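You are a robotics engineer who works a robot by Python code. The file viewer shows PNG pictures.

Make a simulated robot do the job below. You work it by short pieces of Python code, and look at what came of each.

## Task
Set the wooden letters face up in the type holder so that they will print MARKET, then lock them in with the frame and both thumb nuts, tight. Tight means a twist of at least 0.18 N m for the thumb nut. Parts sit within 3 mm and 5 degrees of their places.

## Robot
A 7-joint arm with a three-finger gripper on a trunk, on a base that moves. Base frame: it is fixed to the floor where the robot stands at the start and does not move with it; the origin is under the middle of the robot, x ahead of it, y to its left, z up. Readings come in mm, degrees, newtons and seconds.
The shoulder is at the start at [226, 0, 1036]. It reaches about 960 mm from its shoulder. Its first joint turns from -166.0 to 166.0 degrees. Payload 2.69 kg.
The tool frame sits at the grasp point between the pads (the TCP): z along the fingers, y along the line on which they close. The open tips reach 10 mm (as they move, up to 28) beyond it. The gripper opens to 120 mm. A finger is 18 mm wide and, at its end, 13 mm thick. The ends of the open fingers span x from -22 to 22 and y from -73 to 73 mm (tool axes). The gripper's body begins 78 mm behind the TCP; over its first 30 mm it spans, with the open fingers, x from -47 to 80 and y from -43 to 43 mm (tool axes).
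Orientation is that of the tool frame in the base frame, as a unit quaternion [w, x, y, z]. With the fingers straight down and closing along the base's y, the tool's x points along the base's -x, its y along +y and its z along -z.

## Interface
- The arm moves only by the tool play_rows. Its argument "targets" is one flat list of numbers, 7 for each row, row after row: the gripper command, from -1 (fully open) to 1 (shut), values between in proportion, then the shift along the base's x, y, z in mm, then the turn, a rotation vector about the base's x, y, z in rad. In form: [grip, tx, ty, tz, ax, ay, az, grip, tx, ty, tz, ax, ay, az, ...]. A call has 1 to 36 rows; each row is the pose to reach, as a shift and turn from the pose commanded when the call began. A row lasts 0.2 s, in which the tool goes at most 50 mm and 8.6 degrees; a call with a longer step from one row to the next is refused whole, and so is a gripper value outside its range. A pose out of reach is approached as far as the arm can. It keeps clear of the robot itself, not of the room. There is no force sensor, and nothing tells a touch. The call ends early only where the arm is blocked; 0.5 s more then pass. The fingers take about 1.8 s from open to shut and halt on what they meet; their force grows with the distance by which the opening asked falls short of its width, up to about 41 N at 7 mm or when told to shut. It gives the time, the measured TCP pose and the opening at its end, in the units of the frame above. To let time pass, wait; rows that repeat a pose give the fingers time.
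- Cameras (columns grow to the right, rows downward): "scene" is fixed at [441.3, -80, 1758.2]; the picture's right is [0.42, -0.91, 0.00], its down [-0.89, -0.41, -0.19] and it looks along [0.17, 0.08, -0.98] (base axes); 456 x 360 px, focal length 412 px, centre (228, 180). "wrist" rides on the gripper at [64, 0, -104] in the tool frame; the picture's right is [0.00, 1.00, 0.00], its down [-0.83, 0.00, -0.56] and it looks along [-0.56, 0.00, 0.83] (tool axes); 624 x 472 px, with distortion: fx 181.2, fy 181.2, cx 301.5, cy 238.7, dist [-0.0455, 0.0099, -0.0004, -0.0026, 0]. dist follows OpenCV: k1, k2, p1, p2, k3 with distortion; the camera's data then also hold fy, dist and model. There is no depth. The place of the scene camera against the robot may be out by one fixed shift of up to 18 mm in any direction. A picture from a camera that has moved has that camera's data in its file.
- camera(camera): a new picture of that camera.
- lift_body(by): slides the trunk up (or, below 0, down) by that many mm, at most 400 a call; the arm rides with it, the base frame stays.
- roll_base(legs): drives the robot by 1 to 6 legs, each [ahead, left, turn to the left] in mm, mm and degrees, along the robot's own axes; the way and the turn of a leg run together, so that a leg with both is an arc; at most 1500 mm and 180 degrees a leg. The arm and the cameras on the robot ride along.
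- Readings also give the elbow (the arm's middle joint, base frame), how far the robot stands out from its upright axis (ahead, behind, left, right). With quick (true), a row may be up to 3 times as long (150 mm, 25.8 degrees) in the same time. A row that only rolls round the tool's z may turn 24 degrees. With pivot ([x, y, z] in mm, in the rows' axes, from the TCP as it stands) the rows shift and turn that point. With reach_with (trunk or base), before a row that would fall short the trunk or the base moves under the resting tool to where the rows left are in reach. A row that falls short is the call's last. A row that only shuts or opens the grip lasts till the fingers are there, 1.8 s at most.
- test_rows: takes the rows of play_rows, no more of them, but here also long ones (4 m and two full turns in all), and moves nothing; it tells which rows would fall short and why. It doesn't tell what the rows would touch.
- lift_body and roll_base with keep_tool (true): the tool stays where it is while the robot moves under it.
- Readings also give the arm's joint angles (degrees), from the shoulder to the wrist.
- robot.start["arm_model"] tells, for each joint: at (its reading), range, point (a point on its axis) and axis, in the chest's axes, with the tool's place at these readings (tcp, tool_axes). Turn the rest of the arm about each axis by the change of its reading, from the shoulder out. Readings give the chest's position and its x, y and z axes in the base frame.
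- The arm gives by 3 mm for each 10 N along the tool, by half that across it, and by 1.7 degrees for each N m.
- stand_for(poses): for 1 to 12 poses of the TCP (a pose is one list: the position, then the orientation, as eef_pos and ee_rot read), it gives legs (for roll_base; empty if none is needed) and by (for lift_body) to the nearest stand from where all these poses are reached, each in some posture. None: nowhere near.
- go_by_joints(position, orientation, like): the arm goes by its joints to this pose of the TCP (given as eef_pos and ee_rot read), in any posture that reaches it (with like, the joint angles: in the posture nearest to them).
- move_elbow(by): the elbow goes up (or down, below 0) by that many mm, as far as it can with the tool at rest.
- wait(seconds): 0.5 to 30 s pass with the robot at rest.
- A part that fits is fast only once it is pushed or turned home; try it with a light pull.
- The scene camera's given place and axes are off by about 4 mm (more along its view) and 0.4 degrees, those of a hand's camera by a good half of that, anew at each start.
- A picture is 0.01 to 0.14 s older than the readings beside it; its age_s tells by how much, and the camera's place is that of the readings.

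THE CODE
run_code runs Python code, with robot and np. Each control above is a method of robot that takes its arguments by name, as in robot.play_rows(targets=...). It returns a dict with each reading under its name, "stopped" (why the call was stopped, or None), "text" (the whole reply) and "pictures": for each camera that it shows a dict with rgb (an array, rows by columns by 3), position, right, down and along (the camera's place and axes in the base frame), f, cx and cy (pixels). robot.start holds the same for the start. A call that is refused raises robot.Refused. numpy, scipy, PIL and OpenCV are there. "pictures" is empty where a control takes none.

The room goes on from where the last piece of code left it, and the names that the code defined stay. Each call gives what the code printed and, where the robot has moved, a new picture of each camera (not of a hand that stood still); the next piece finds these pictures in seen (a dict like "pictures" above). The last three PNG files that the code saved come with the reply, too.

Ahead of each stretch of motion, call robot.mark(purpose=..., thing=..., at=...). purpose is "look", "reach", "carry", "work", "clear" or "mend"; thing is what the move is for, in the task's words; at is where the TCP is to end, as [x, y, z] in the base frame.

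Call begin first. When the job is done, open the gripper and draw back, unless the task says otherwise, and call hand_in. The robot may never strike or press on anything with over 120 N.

Request:
begin()

```text
The code runs in /workdir/runs/start0.
t: 0.0
eef_pos: [450.2, 223.3, 1104.3]
ee_rot: [0.0, 0.0, 1.0, 0.001]
finger_gap: 120.0
joint angles: [-107.5, 107.6, 48.8, 116.6, -127.6, -115.2, -24.5]
elbow: [152.2, 327.4, 1165.3]
trunk travel left (down, up): [-613.0, 0.0]
robot x, y, heading: [0.1, 0.8, 0.1]
stands out: [499.0, 306.0, 403.0, 306.0]
chest position: [125.3, 0.4, 1035.4]
chest axes: [[1.0, 0.0, 0.0], [0.0, 1.0, 0.0], [0.0, 0.0, 1.0]]
at 0 s; pictures: scene, wrist
```

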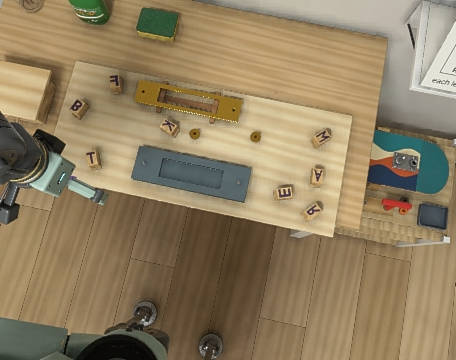

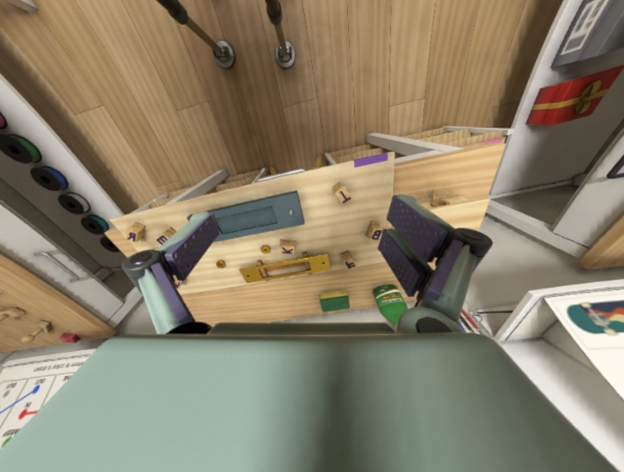

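```python
import cv2, os, json
from PIL import Image
s=robot.start
for k,v in s.items():
    if k=='pictures':
        for c,p in v.items():
            print(c,{kk:(vv if kk!='rgb' else vv.shape) for kk,vv in p.items()})
    else: print(k,v)
def save(img,name,box=None,sc=1):
    im=Image.fromarray(img)
    if box: im=im.crop(box)
    im=im.resize((int(im.width*sc),int(im.height*sc)),Image.BICUBIC)
    im.save(name)
P=s['pictures']
save(P['scene']['rgb'],'a.png',(40,40,370,250),5)
save(P['wrist']['rgb'],'b.png',(100,140,420,320),5)
print(os.getcwd(), os.listdir('.'))
```

```text
stopped None
text t: 0.0
eef_pos: [450.2, 223.3, 1104.3]
ee_rot: [0.0, 0.0, 1.0, 0.001]
finger_gap: 120.0
joint angles: [-107.5, 107.6, 48.8, 116.6, -127.6, -115.2, -24.5]
elbow: [152.2, 327.4, 1165.3]
trunk travel left (down, up): [-613.0, 0.0]
robot x, y, heading: [0.1, 0.8, 0.1]
stands out: [499.0, 306.0, 403.0, 306.0]
chest position: [125.3, 0.4, 1035.4]
chest axes: [[1.0, 0.0, 0.0], [0.0, 1.0, 0.0], [0.0, 0.0, 1.0]]
t 0.0
eef_pos [450.2, 223.3, 1104.3]
ee_rot [0.0, 0.0, 1.0, 0.001]
finger_gap 120.0
joint angles [-107.5, 107.6, 48.8, 116.6, -127.6, -115.2, -24.5]
elbow [152.2, 327.4, 1165.3]
trunk travel left (down, up) [-613.0, 0.0]
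robot x, y, heading [0.1, 0.8, 0.1]
stands out [499.0, 306.0, 403.0, 306.0]
chest position [125.3, 0.4, 1035.4]
chest axes [[1.0, 0.0, 0.0], [0.0, 1.0, 0.0], [0.0, 0.0, 1.0]]
scene {'position': array([ 441.3,  -80. , 1758.2]), 'right': array([ 0.4225, -0.9064,  0.    ]), 'down': array([-0.8901, -0.4149, -0.1888]), 'along': array([ 0.1711,  0.0797, -0.982 ]), 'f': 412.3, 'cx': 228.0, 'cy': 180.0, 'age_s': 0.047, 'rgb': (360, 456, 3)}
wrist {'position': array([ 385.8,  223. , 1209. ]), 'right': array([-0.0039,  1.    , -0.0014]), 'down': array([0.8314, 0.004 , 0.5556]), 'along': array([ 0.5556,  0.0009, -0.8314]), 'f': 181.2, 'cx': 301.5, 'cy': 238.7, 'fy': 181.2, 'dist': array([-0.0455,  0.0099, -0.0004, -0.0026,  0.    ]), 'model': 'radial', 'age_s': 0.035, 'rgb': (472, 624, 3)}
arm_model {'at': [-107.51, 107.62, 48.8, 116.65, -127.6, -115.17, -24.5], 'range': [[-164.0, 164.0], [-66.0, 124.0], [-147.0, 147.0], [2.0, 147.0], [-164.0, 164.0], [-115.0, 115.0], [-172.0, 172.0]], 'point': [[100.0, 0.0, 100.0], [100.0, 0.0, 0.0], [69.0, 98.2, 32.7], [24.2, 328.5, 131.1], [122.4, 314.5, 199.6], [324.0, 222.6, 303.7], [324.0, 222.6, 233.7]], 'axis': [[0.0, 0.0, -1.0], [0.9537, 0.3008, 0.0], [-0.2867, 0.9089, 0.3028], [0.5596, 0.4154, -0.7171], [0.8236, -0.3754, 0.4253], [-0.4148, -0.9099, 0.0], [0.0, 0.0, -1.0]], 'slides': [False, False, False, False, False, False, False], 'tcp': [324.0, 222.6, 68.3], 'tool_axes': [[-1.0, 0.0, 0.0], [0.0, 1.0, 0.0], [0.0, 0.0, -1.0]]}
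/workdir/runs/start0 ['now.json', '.link', '.new', 'a.png', '.mark', '.shown', 'printed.txt', 'pics', 'b.png']
at 0 s; pictures: a.png, b.png
```

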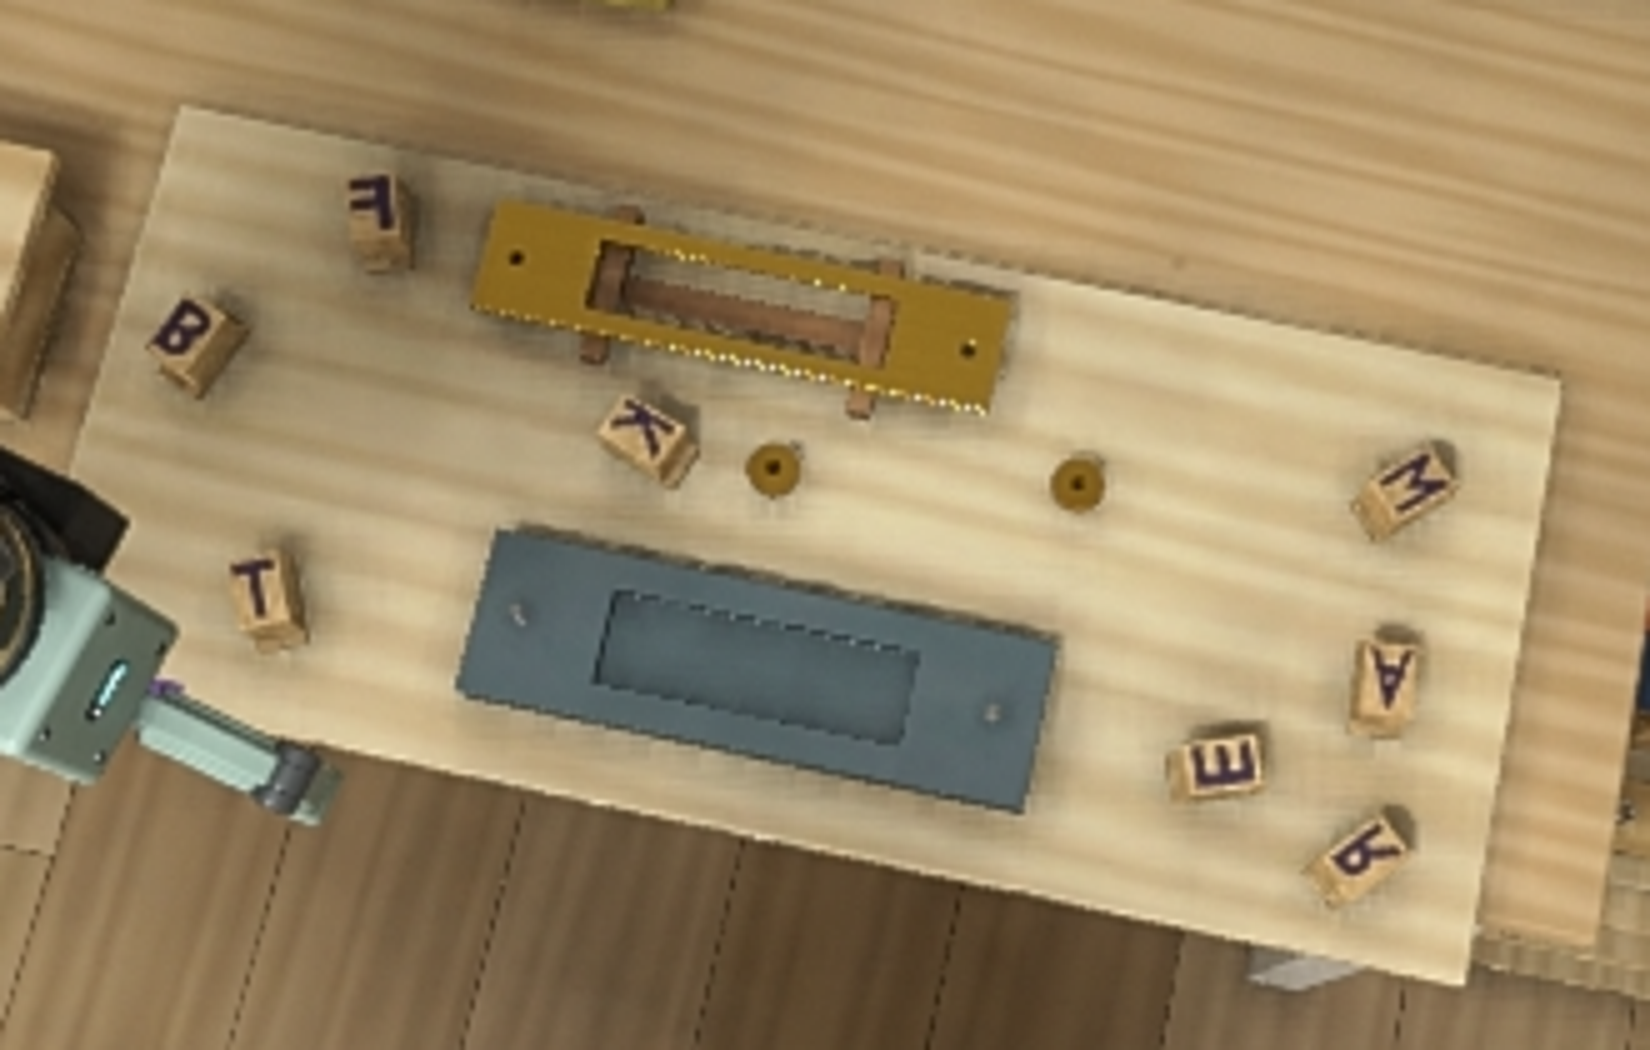

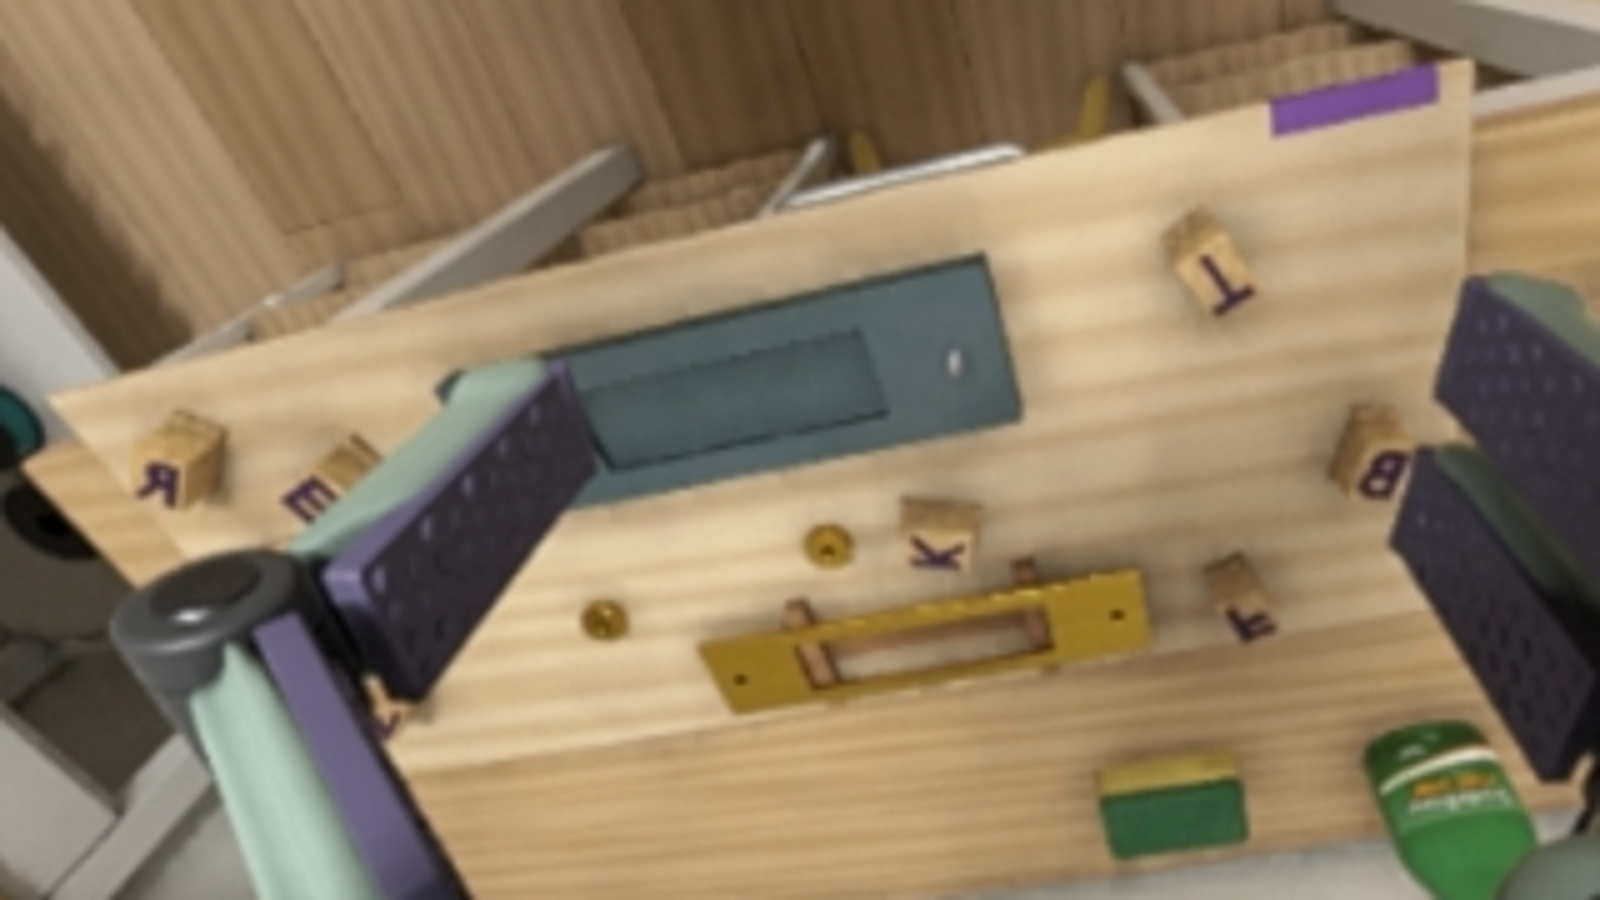

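```python
from scipy.spatial.transform import Rotation as Rot
from scipy.optimize import least_squares
np.set_printoptions(precision=2,suppress=True,linewidth=160)
def camR(p):
    R=np.array([p['right'],p['down'],p['along']],float)
    U,S,Vt=np.linalg.svd(R); return U@Vt
def proj(p,X):
    X=np.atleast_2d(np.array(X,float)); c=(X-np.array(p['position']))@camR(p).T
    x=c[:,0]/c[:,2]; y=c[:,1]/c[:,2]
    if 'dist' in p:
        k1,k2,p1,p2,k3=p['dist']; r2=x*x+y*y; f=1+k1*r2+k2*r2*r2+k3*r2**3
        x,y=x*f+2*p1*x*y+p2*(r2+2*x*x), y*f+p1*(r2+2*y*y)+2*p2*x*y
    return np.stack([p['cx']+p['f']*x,p['cy']+p.get('fy',p['f'])*y],1)
def ray(p,uv):
    uv=np.atleast_2d(np.array(uv,float))
    xd=(uv[:,0]-p['cx'])/p['f']; yd=(uv[:,1]-p['cy'])/p.get('fy',p['f'])
    x,y=xd.copy(),yd.copy()
    if 'dist' in p:
        k1,k2,p1,p2,k3=p['dist']
        for i in range(40):
            r2=x*x+y*y; f=1+k1*r2+k2*r2*r2+k3*r2**3
            x,y=(xd-2*p1*x*y-p2*(r2+2*x*x))/f,(yd-p1*(r2+2*y*y)-2*p2*x*y)/f
    d=np.stack([x,y,np.ones_like(x)],1)@camR(p)
    return d/np.linalg.norm(d,axis=1,keepdims=True)
def back(p,uv,z):
    d=ray(p,uv); o=np.array(p['position']); return o+d*((z-o[2])/d[:,2])[:,None]
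def tri(obs):
    A=np.zeros((3,3));b=np.zeros(3)
    for p,uv in obs:
        d=ray(p,uv)[0]; M=np.eye(3)-np.outer(d,d); A+=M; b+=M@np.array(p['position'])
    X=np.linalg.solve(A,b)
    return X,[np.round(proj(p,X)[0]-uv,1) for p,uv in obs]
S0=P['scene'];W0=P['wrist']
sa=lambda x,y:np.array([40+x/5-.5,40+y/5-.5]); wb=lambda x,y:np.array([100+x/5-.5,140+y/5-.5])
pairs={'boardFR':((1465,985),(50,398)),'holdFL':((458,688),(985,262)),'holdBL':((497,531),(1022,418)),'nut1':((773,467),(828,549)),'nut2':((1077,484),(604,622)),
'fh1':((516,258),(1117,615)),'fh2':((967,350),(741,680)),'frFL':((472,305),(1140,572)),'frFR':((988,412),(699,646)),'pocketBL':((615,592),(887,412)),'pocketFL':((595,683),(862,330)),'T':((253,585),(1222,288)),'K':((640,427),(936,553)),'F':((372,198),(1250,627)),'B':((182,326),(1383,475)),'R':((1367,850),(160,483))}
for k,(a,b) in pairs.items(): print(k,*tri([(S0,sa(*a)),(W0,wb(*b))]))
```

```text
boardFR [ 593.33 -274.3   804.48] [array([ 0.1, -1.9]), array([-1.4, -1.5])]
holdFL [520.45 208.79 811.51] [array([-0.5, -2. ]), array([-1.3, -1.8])]
holdBL [593.73 224.84 823.35] [array([-1.1, -2.2]), array([-1.7, -1.6])]
nut1 [678.31 121.64 816.95] [array([-0.8, -2. ]), array([-1.4, -1.3])]
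nut2 [732.05 -13.51 816.82] [array([-0.6, -2. ]), array([-1.2, -1.3])]
fh1 [716.25 278.24 827.55] [array([-1.6, -1.8]), array([-1.7, -1. ])]
fh2 [767.56  61.73 826.51] [array([-1. , -2.3]), array([-1.5, -1.3])]
frFL [686.97 288.01 825.53] [array([-1.9, -2.1]), array([-2.1, -1.2])]
frFR [745.37  39.97 821.55] [array([-0.8, -2.2]), array([-1.4, -1.3])]
pocketBL [591.18 160.6  822.45] [array([-0.7, -2.1]), array([-1.5, -1.6])]
pocketFL [550.15 151.01 816.87] [array([-0.6, -2.5]), array([-1.7, -2.1])]
T [519.75 307.29 845.54] [array([-1.5, -2. ]), array([-2.1, -1.6])]
K [663.53 181.9  839.79] [array([-1.1, -2. ]), array([-1.6, -1.3])]
F [707.38 346.17 848.09] [array([-1.9, -1.6]), array([-1.9, -0.9])]
B [612.8  396.08 847.64] [array([-1.9, -1.1]), array([-2. , -0.6])]
R [ 624.71 -204.82  837.41] [array([-0. , -1.7]), array([-1.2, -1.3])]
at 0 s; pictures: none, as the robot has not moved
```

```python
def tile(img,cs,r,sc,name,n=4):
    ims=[]
    for c in cs:
        x,y=int(round(c[0])),int(round(c[1]))
        im=Image.fromarray(img).crop((x-r,y-r,x+r,y+r)).resize((2*r*sc,2*r*sc),Image.LANCZOS); ims.append(im)
    W=2*r*sc; out=Image.new('RGB',(W*n,W*((len(ims)+n-1)//n)))
    for i,im in enumerate(ims): out.paste(im,(W*(i%n),W*(i//n)))
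    out.save(name)
tile(S0['rgb'],[sa(*c) for c in [(1405,490),(1385,680),(1360,855),(648,440),(1215,765),(268,598),(198,345),(380,220),(773,467),(1077,484),(517,613),(992,712)]],16,12,'a.png')
tile(W0['rgb'],[wb(*c) for c in [(1210,265),(940,535),(1240,600),(1370,450),(180,460),(828,549),(604,622),(955,362)]],16,12,'b.png')
save(S0['rgb'],'c.png',None,3)
```

```text
at 0 s; pictures: a.png, b.png, c.png
```

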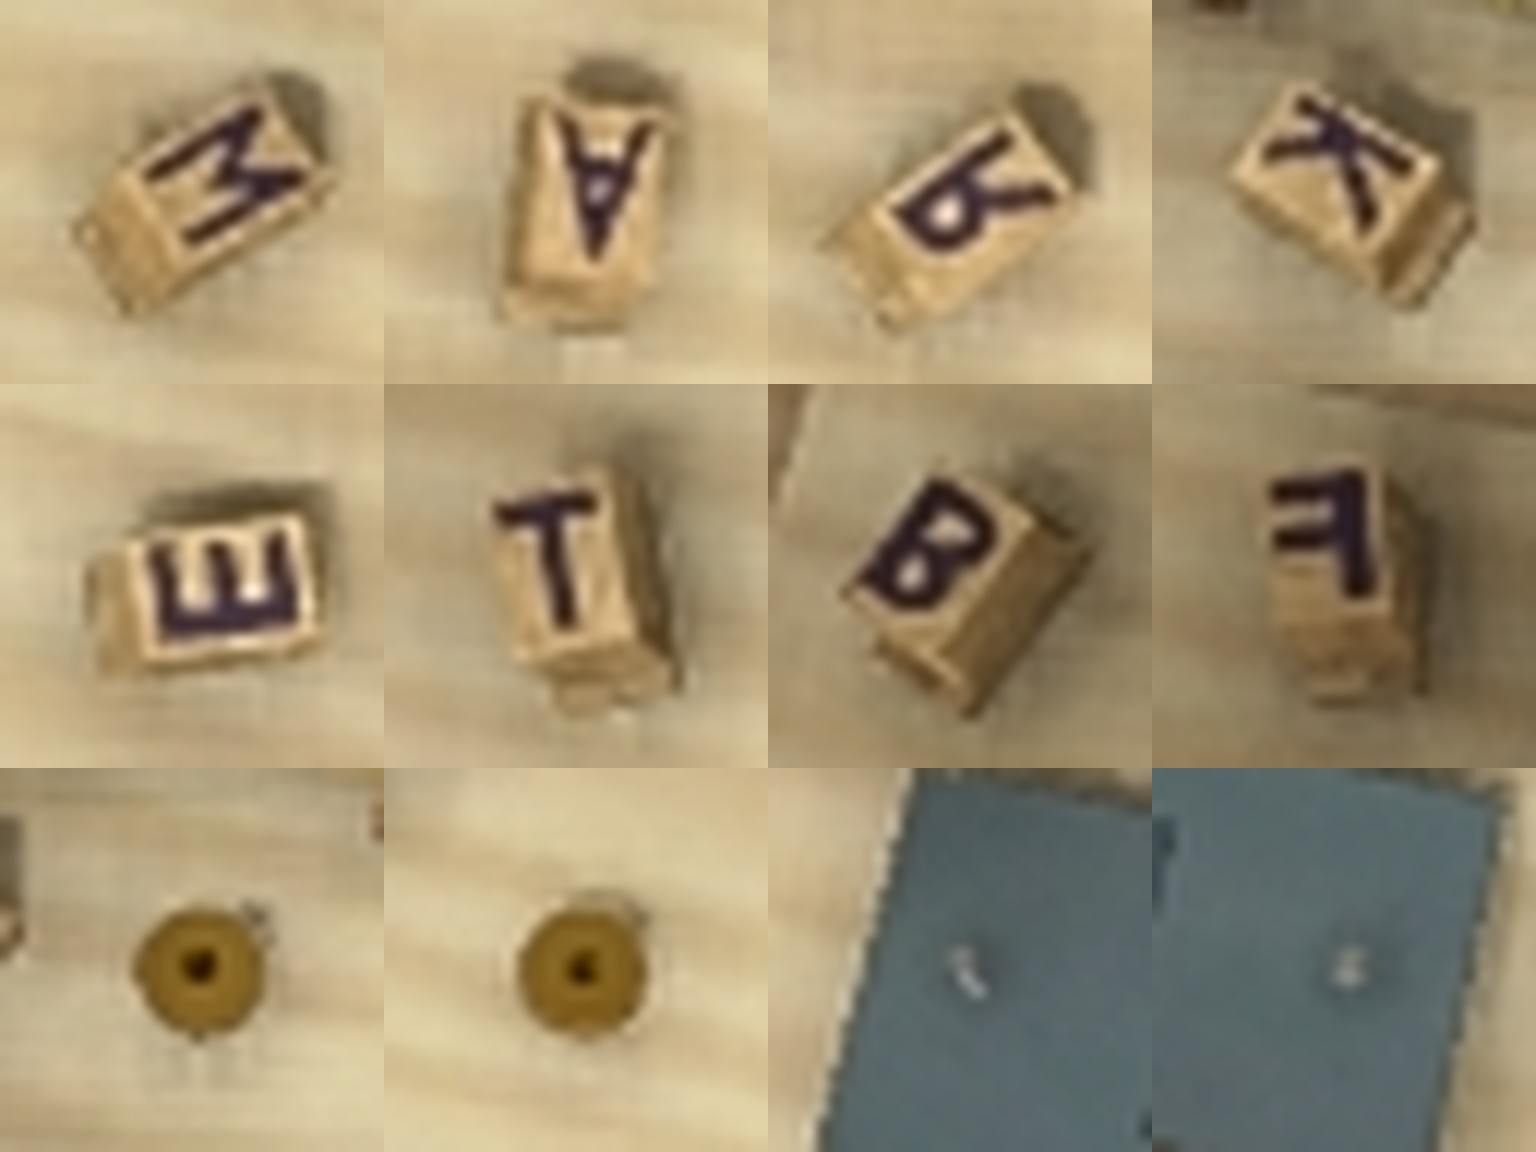

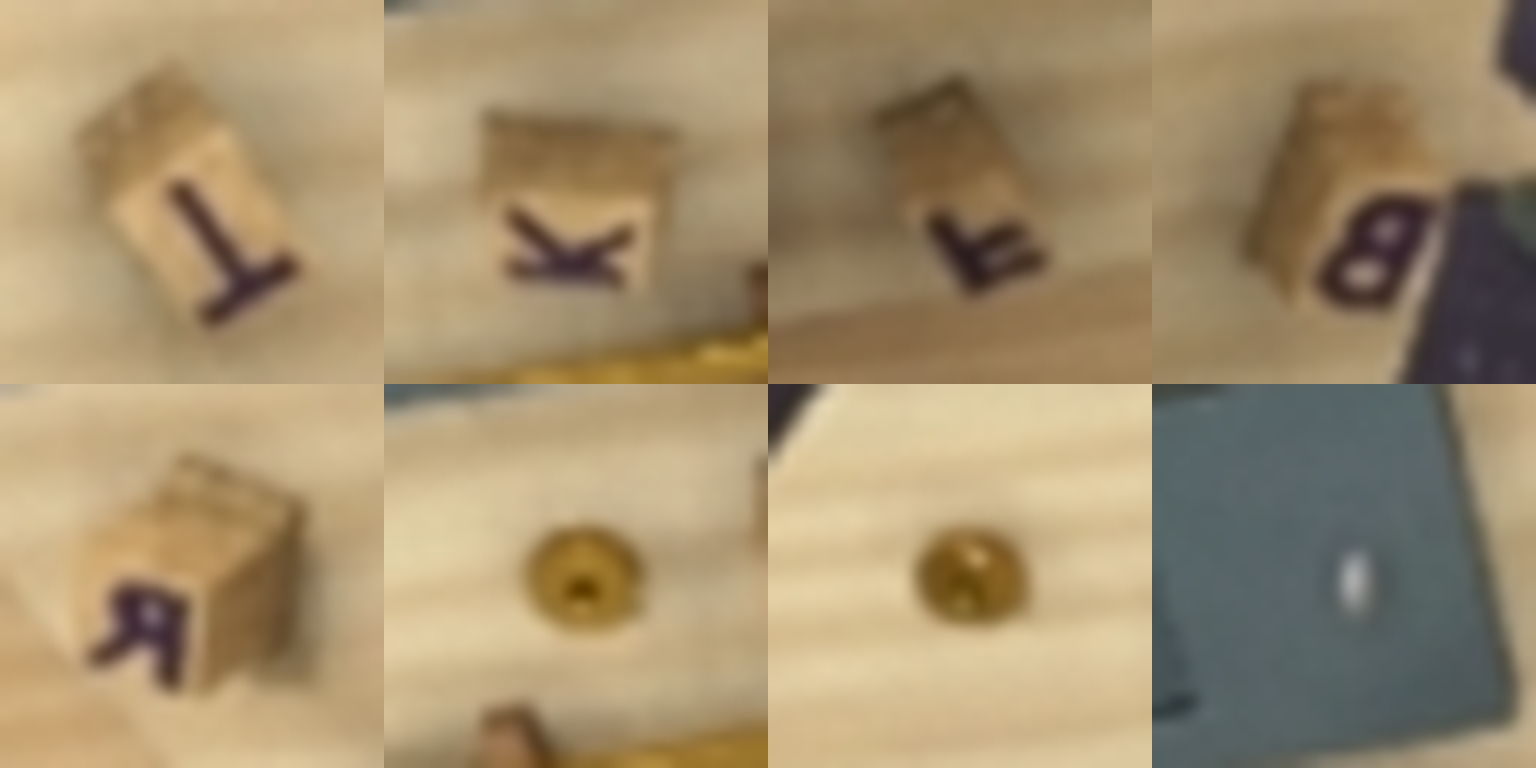

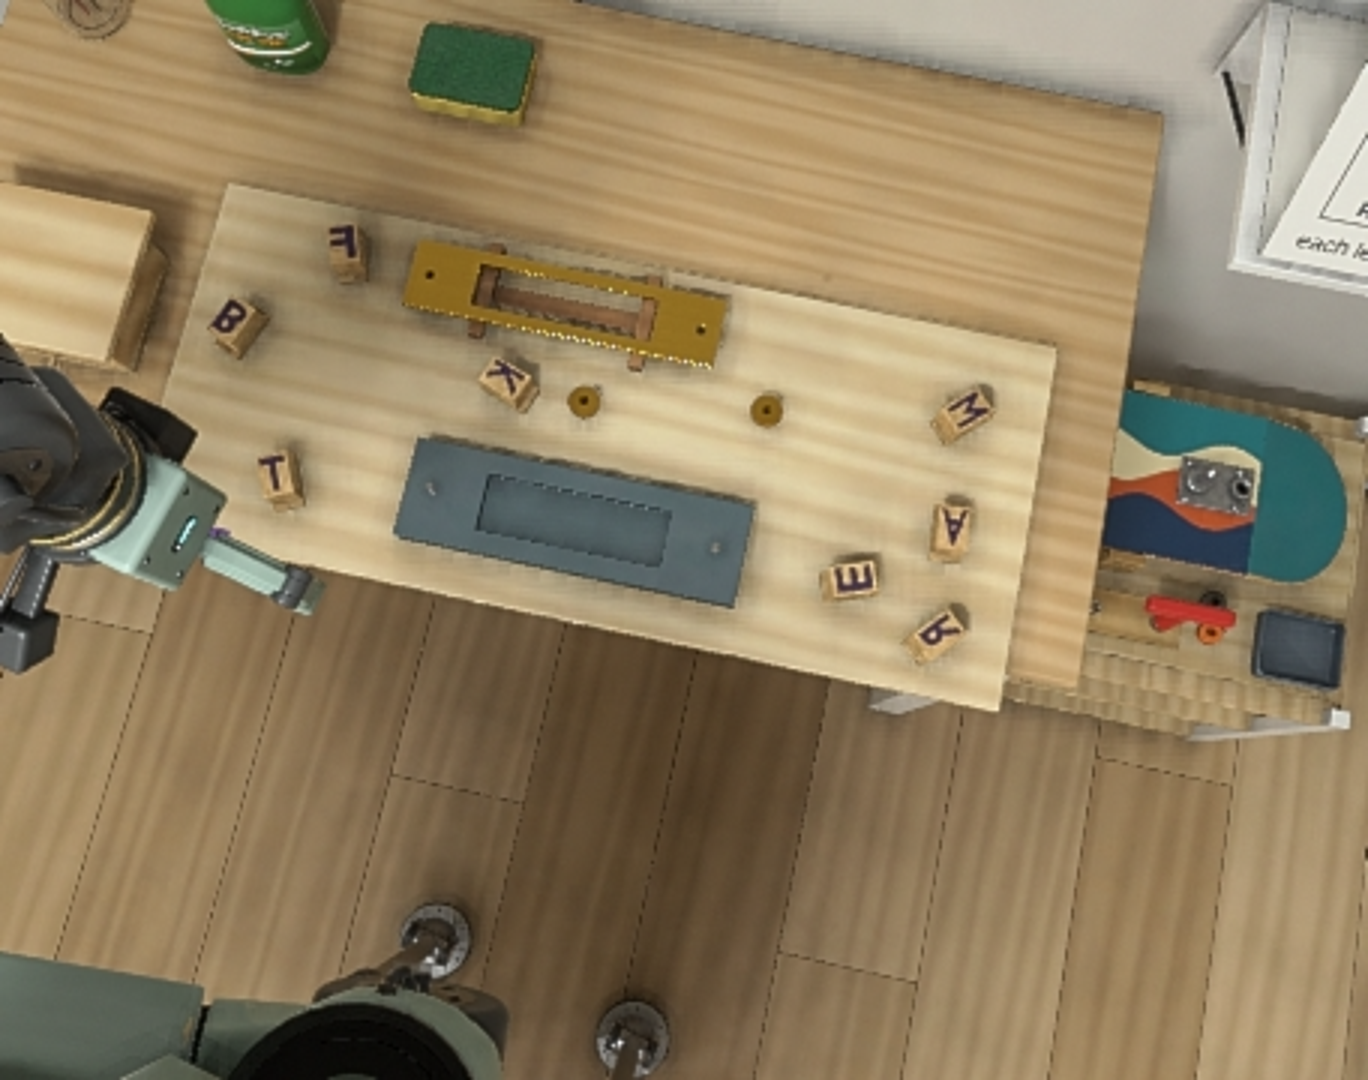

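```python
im=Image.fromarray(W0['rgb']).crop((0,320,130,472)).rotate(180).resize((130*7,152*7),Image.BICUBIC); im.save('a.png')
save(S0['rgb'],'b.png',(396,0,456,110),9)
save(W0['rgb'],'c.png',None,2.5)
```

```text
at 0 s; pictures: a.png, b.png, c.png
```

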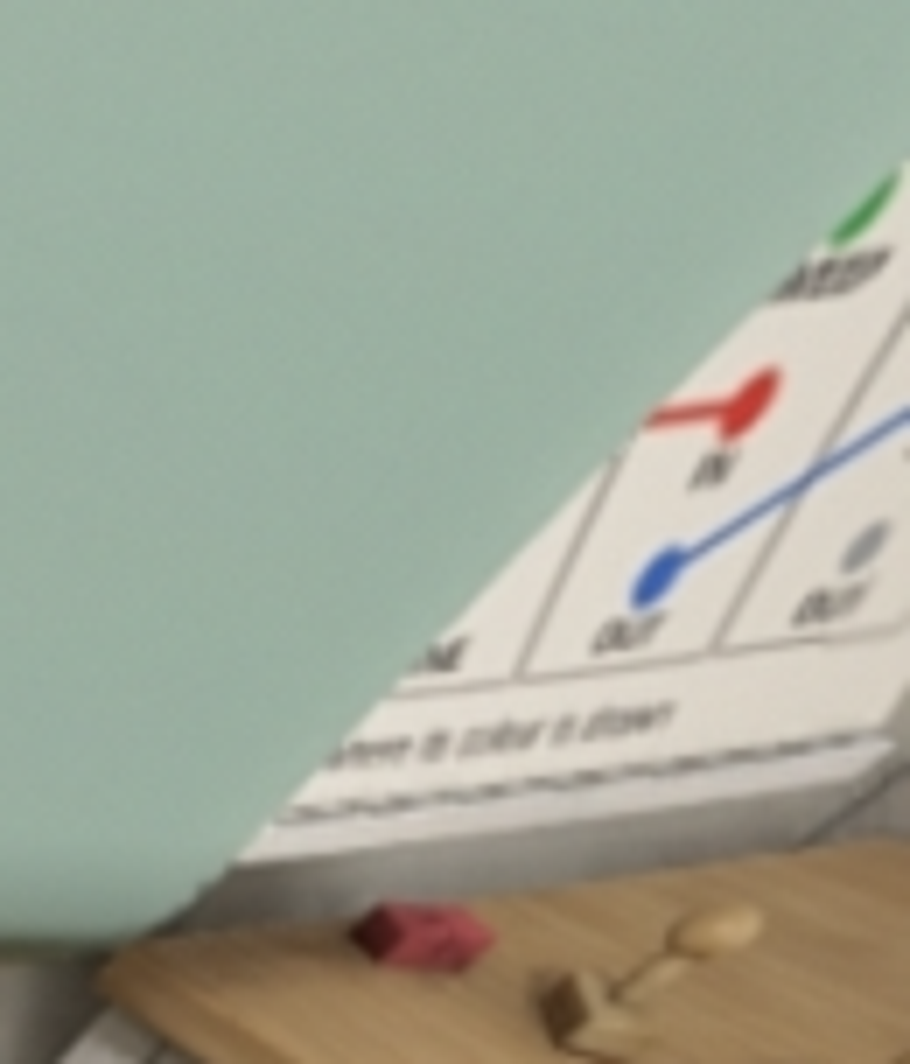

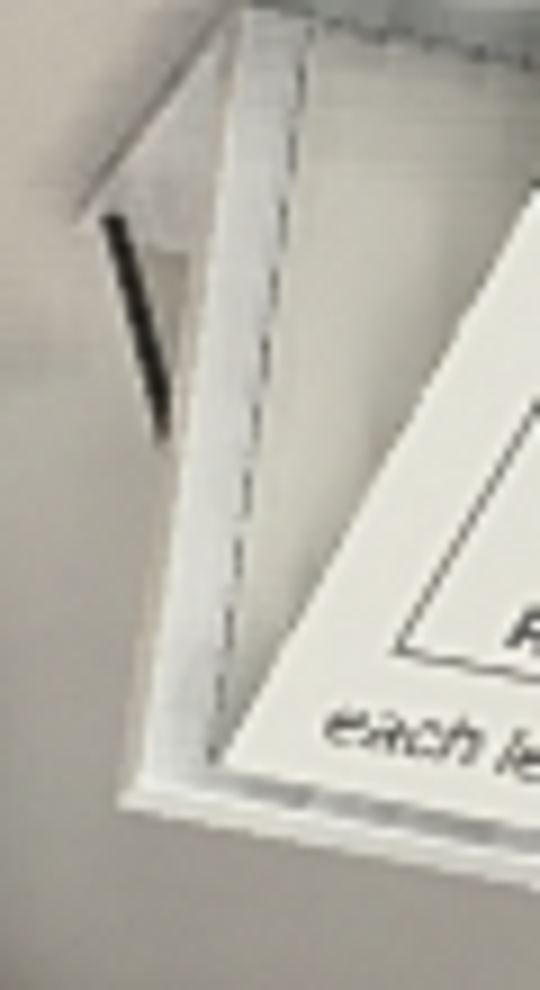

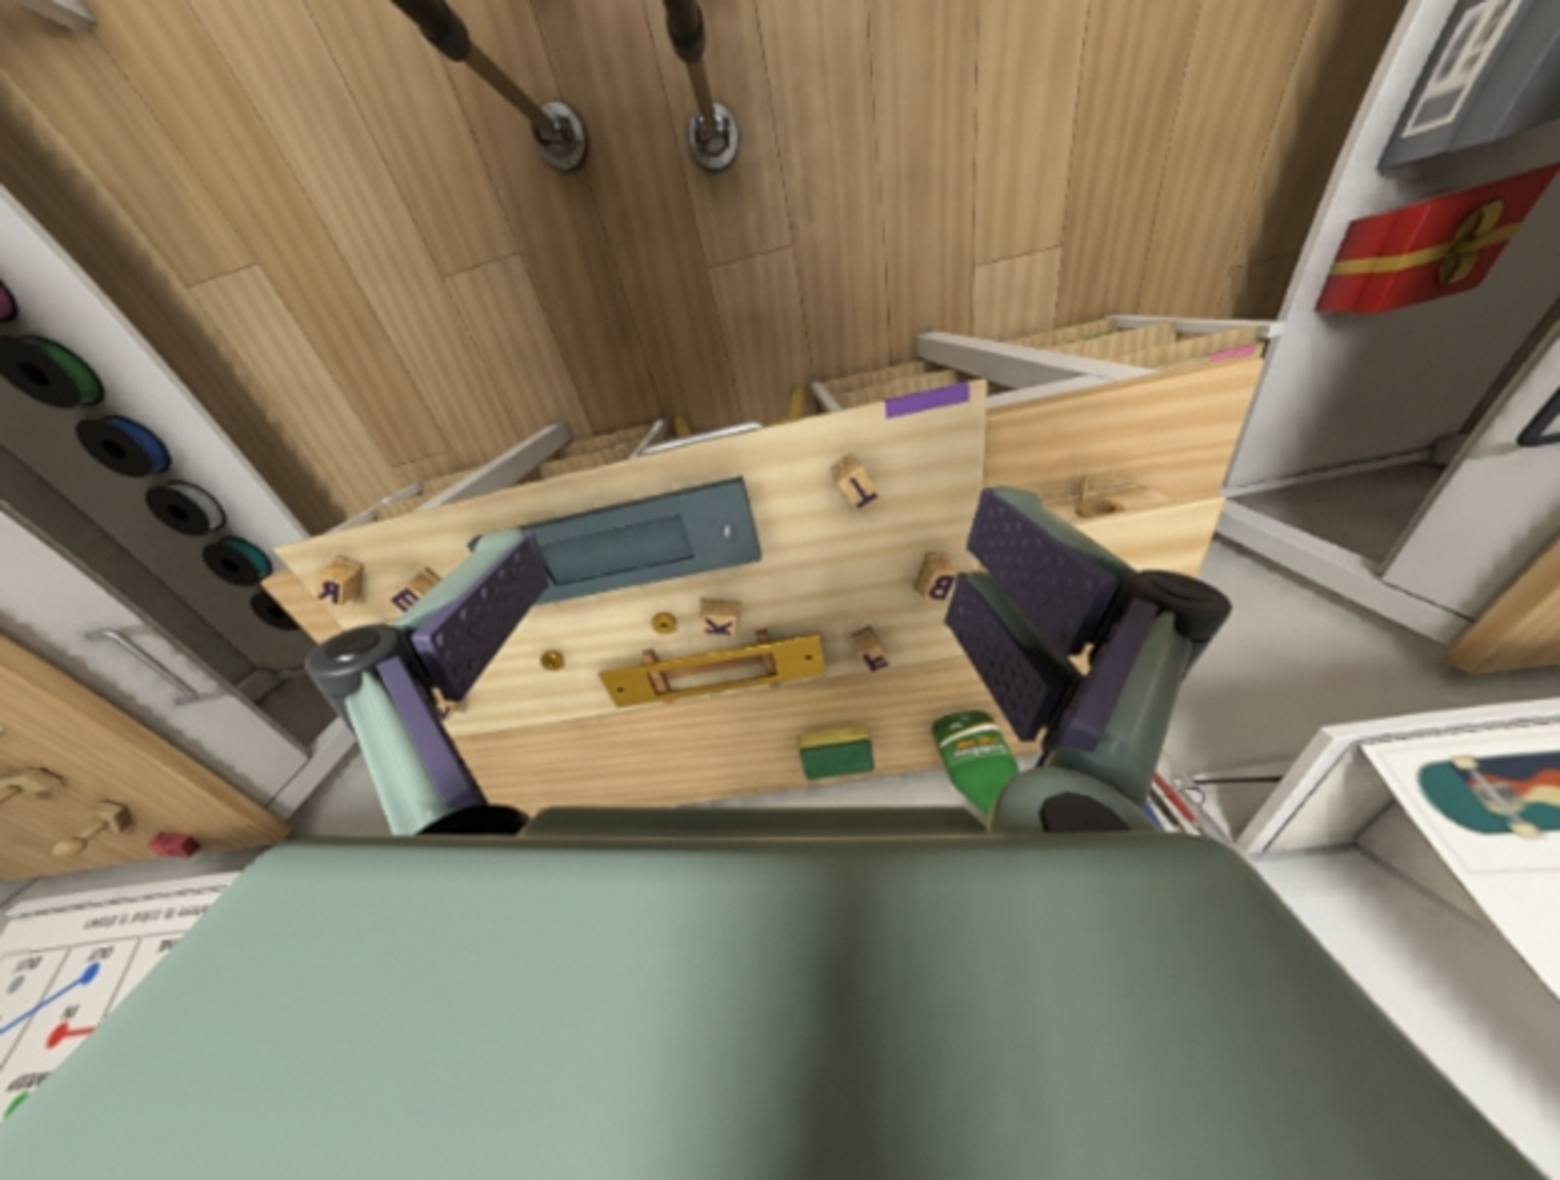

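```python
import pickle
R0=Rot.from_quat([0,1,0,0])
def q2R(q): return Rot.from_quat([q[1],q[2],q[3],q[0]])
def Ryaw(psi): return Rot.from_euler('z',psi,degrees=True)*R0
def quat(psi):
    q=Ryaw(psi).as_quat(); return [q[3],q[0],q[1],q[2]]
def yaw_of(R):
    y=R.apply([0,1,0]); return np.degrees(np.arctan2(y[1],y[0]))-90
cmd={'p':np.array(s['eef_pos'],float),'psi':0.0,'gap':120.0}
g_of=lambda gap: float(np.clip(1-gap/60,-1,1))
def rows_for(pts):
    out=[]
    for p,psi,gap in pts:
        rv=Rot.from_euler('z',psi-cmd['psi'],degrees=True).as_rotvec()
        out+= [g_of(gap),*(np.array(p)-cmd['p']),*rv]
    return [float(x) for x in out]
for name,p,psi in [('T',(520,307,860),-52),('place',(580,140,860),-77),('E',(640,-120,860),-150),('K',(663,182,860),-10),('R',(625,-205,860),65),('A',(700,-180,860),-70),('M',(790,-150,860),57),('place',(600,50,860),103),('frame',(742,170,850),103)]:
    r=robot.test_rows(targets=rows_for([(p,psi,55)])); print(name,r['text'])
# finger tips in the start picture
Rt=q2R(s['ee_rot']); 
def toolpt(p,X,pos,Rt): return proj(p,np.array(pos)+Rt.apply(X))
print(toolpt(W0,[[9,-60,10],[-9,-60,10],[22,60,10],[4,60,10],[-4,60,10],[-22,60,10]],s['eef_pos'],Rt)*2.5)
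print(Rt.inv().apply(W0['position']-np.array(s['eef_pos'])), Rt.inv().apply(camR(W0)))
```

```text
T every row is in reach
place every row is in reach
E every row is in reach
K every row is in reach
R every row is in reach
A every row is in reach
M every row is in reach
place every row is in reach
frame every row is in reach
[[540.75 532.69]
 [555.84 586.77]
 [979.61 491.05]
 [962.66 550.87]
 [955.8  574.7 ]
 [941.73 623.04]]
[  64.4    -0.09 -104.7 ] [[ 0.    1.    0.  ]
 [-0.83  0.01 -0.56]
 [-0.56 -0.    0.83]]
at 0 s; pictures: scene, wrist
```

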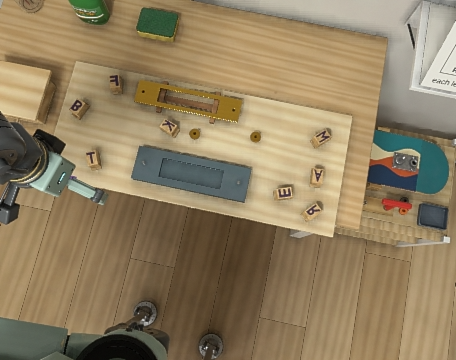

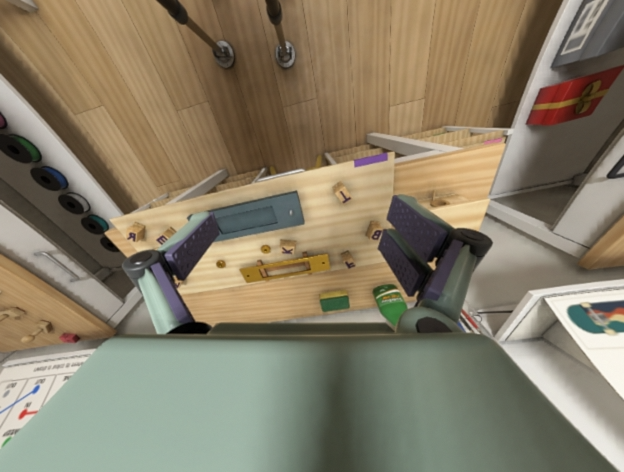

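```python
from scipy.interpolate import PchipInterpolator
views=[]
def log_view(tag,r=None):
    w=robot.camera(camera='wrist'); sc=robot.camera(camera='scene')
    v={'tag':tag,'w':w['pictures']['wrist'],'s':sc['pictures']['scene'],'pos':np.array(w['eef_pos'],float),'q':w['ee_rot'],'gap':w['finger_gap'],'j':w['joint angles'],'cmd':{k:np.copy(x) for k,x in cmd.items()}}
    views.append(v); pickle.dump(views,open('views.pkl','wb')); 
    Rt=q2R(v['q']); 
    print(len(views)-1,tag,'t',w['t'],'pos',v['pos'],'err',v['pos']-cmd['p'],'yaw %.2f'%yaw_of(Rt),'rot err',np.degrees((Rt*Ryaw(cmd['psi']).inv()).as_rotvec()),'gap',v['gap'],'j',v['j'])
    return v
views.append({'tag':'start','w':W0,'s':S0,'pos':np.array(s['eef_pos'],float),'q':s['ee_rot'],'gap':120.0,'j':s['joint angles'],'cmd':{k:np.copy(x) for k,x in cmd.items()}})
def plan(wps,v=42.0,w=7.8,blend=25.0,ease=2):
    """wps: list of (pos,psi,gap). Rounded corners, eased ends. returns row list"""
    K=[np.r_[cmd['p'],cmd['psi'],cmd['gap']]]+[np.r_[p,psi,g] for p,psi,g in wps]
    K=np.array(K,float)
    cost=lambda d: max(np.linalg.norm(d[:3])/v,abs(d[3])/w,abs(d[4])/13.0,1e-6)
    dense=[K[0]]
    for i in range(1,len(K)):
        if i<len(K)-1:
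            a,b=K[i-1]-K[i],K[i+1]-K[i]
            fa=min(0.45,blend/max(np.linalg.norm(a[:3]),1e-6)); fb=min(0.45,blend/max(np.linalg.norm(b[:3]),1e-6))
            A,B=K[i]+fa*a,K[i]+fb*b
            dense+=list(np.linspace(dense[-1],A,20)[1:])
            for t in np.linspace(0,1,20)[1:]: dense.append((1-t)**2*A+2*t*(1-t)*K[i]+t*t*B)
        else: dense+=list(np.linspace(dense[-1],K[i],20)[1:])
    dense=np.array(dense); S=np.r_[0,np.cumsum([cost(d) for d in np.diff(dense,axis=0)])]
    n=max(1,int(np.ceil(S[-1])))
    while True:
        wt=np.array([min(1,(i+1)/(ease+1),(n-i)/(ease+1)) for i in range(n)])
        if wt.sum()>=S[-1]*wt.max(): break
        n+=1
    ss=np.cumsum(wt)/wt.sum()*S[-1]
    X=np.stack([np.interp(ss,S,dense[:,k]) for k in range(5)],1)
    return [(x[:3],x[3],x[4]) for x in X]
def play(pts,**kw):
    r=None
    for i in range(0,len(pts),36):
        ch=pts[i:i+36]
        r=robot.play_rows(targets=rows_for(ch),**kw)
        cmd['p']=np.array(ch[-1][0],float); cmd['psi']=float(ch[-1][1]); cmd['gap']=float(ch[-1][2])
        if r['stopped']: print('STOPPED',r['text']); return r
    return r
def move(wps,**kw): return play(plan(wps,**kw))
robot.mark(purpose='reach',thing='letter T',at=[520,305,850])
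r=move([((515,295,960),-52,56)])
print(r['text'])
v=log_view('aboveT_high')
save(v['w']['rgb'],'a.png',(130,90,480,340),4.5)
```

```text
t: 2.3
eef_pos: [515.0, 294.3, 960.9]
ee_rot: [0.001, 0.438, 0.899, 0.0]
finger_gap: 55.9
joint angles: [-105.8, 102.7, 72.7, 115.7, -109.2, -99.5, 38.4]
elbow: [166.4, 341.6, 1125.8]
joints allow a turn about the tool's z of: [130.0, -60.0]
trunk travel left (down, up): [-613.0, 0.0]
robot x, y, heading: [0.1, 0.8, 0.1]
stands out: [565.0, 306.0, 412.0, 306.0]
chest position: [125.8, 0.0, 1034.9]
chest axes: [[1.0, 0.0, 0.0002], [0.0, 1.0, -0.0001], [-0.0002, 0.0001, 1.0]]
Traceback (most recent call last):
  File "code6", line 47, in <module>
    v=log_view('aboveT_high')
  File "code6", line 6, in log_view
    v={'tag':tag,'w':w['pictures']['wrist'],'s':sc['pictures']['scene'],'pos':np.array(w['eef_pos'],float),'q':w['ee_rot'],'gap':w['finger_gap'],'j':w['joint angles'],'cmd':{k:np.copy(x) for k,x in cmd.items()}}
                                                                                       ~^^^^^^^^^^^
KeyError: 'eef_pos'
at 2 s; pictures: scene, wrist
```

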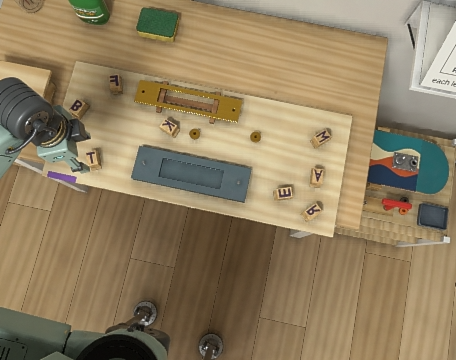

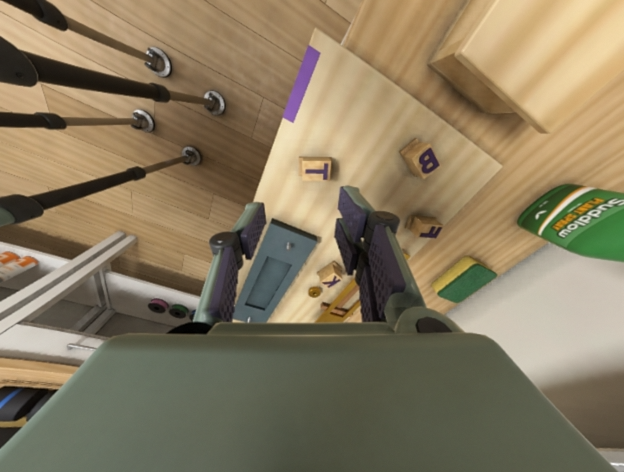

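```python
last={'r':r}
def play(pts,**kw):
    r=None
    for i in range(0,len(pts),36):
        ch=pts[i:i+36]
        r=robot.play_rows(targets=rows_for(ch),**kw); last['r']=r
        cmd['p']=np.array(ch[-1][0],float); cmd['psi']=float(ch[-1][1]); cmd['gap']=float(ch[-1][2])
        if r['stopped']: print('STOPPED',r['text']); return r
    return r
def log_view(tag):
    wr=robot.camera(camera='wrist'); sc=robot.camera(camera='scene'); w=last['r']
    v={'tag':tag,'w':wr['pictures']['wrist'],'s':sc['pictures']['scene'],'pos':np.array(w['eef_pos'],float),'q':w['ee_rot'],'gap':w['finger_gap'],'j':w['joint angles'],'cmd':{k:np.copy(x) for k,x in cmd.items()}}
    views.append(v); pickle.dump(views,open('views.pkl','wb')); 
    Rt=q2R(v['q']); 
    print(len(views)-1,tag,'t',w['t'],'pos',v['pos'],'err',v['pos']-cmd['p'],'rot err',np.degrees((Rt*Ryaw(cmd['psi']).inv()).as_rotvec()),'gap',v['gap'],'j',v['j'],'cam in tool',Rt.inv().apply(v['w']['position']-v['pos']))
    return v
print(r.keys(), r['pictures'].keys())
print(robot.camera(camera='wrist')['text'])
v=log_view('aboveT_high')
for p in (v['w'],seen['wrist'],*( [r['pictures']['wrist']] if 'wrist' in r['pictures'] else [])): print({k:(np.array(x).tolist() if k!='rgb' else x.mean()) for k,x in p.items()})
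print(np.abs(v['w']['rgb'].astype(float)-seen['wrist']['rgb']).mean())
save(v['w']['rgb'],'a.png',(200,120,460,335),6)
```

```text
dict_keys(['stopped', 'text', 't', 'eef_pos', 'ee_rot', 'finger_gap', 'joint angles', 'elbow', "joints allow a turn about the tool's z of", 'trunk travel left (down, up)', 'robot x, y, heading', 'stands out', 'chest position', 'chest axes', 'pictures']) dict_keys([])
taken
1 aboveT_high t 2.3 pos [515.  294.3 960.9] err [ 0.  -0.7  0.9] rot err [-0.05 -0.1   0.05] gap 55.9 j [-105.8, 102.7, 72.7, 115.7, -109.2, -99.5, 38.4] cam in tool [  63.95    0.25 -102.41]
{'position': [475.6, 344.9, 1063.2], 'right': [0.7856, 0.6188, -0.0001], 'down': [0.5138, -0.6521, 0.5577], 'along': [0.345, -0.4382, -0.8301], 'f': 181.2, 'cx': 301.5, 'cy': 238.7, 'fy': 181.2, 'dist': [-0.0455, 0.0099, -0.0004, -0.0026, 0.0], 'model': 'radial', 'age_s': 0.03, 'rgb': np.float64(114.1797927531508)}
{'position': [475.6, 344.9, 1063.2], 'right': [0.7856, 0.6188, -0.0001], 'down': [0.5138, -0.6521, 0.5577], 'along': [0.345, -0.4382, -0.8301], 'f': 181.2, 'cx': 301.5, 'cy': 238.7, 'fy': 181.2, 'dist': [-0.0455, 0.0099, -0.0004, -0.0026, 0.0], 'model': 'radial', 'age_s': 0.03, 'rgb': np.float64(118.28685671085036)}
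4.113254653773722
at 2 s; pictures: a.png
```

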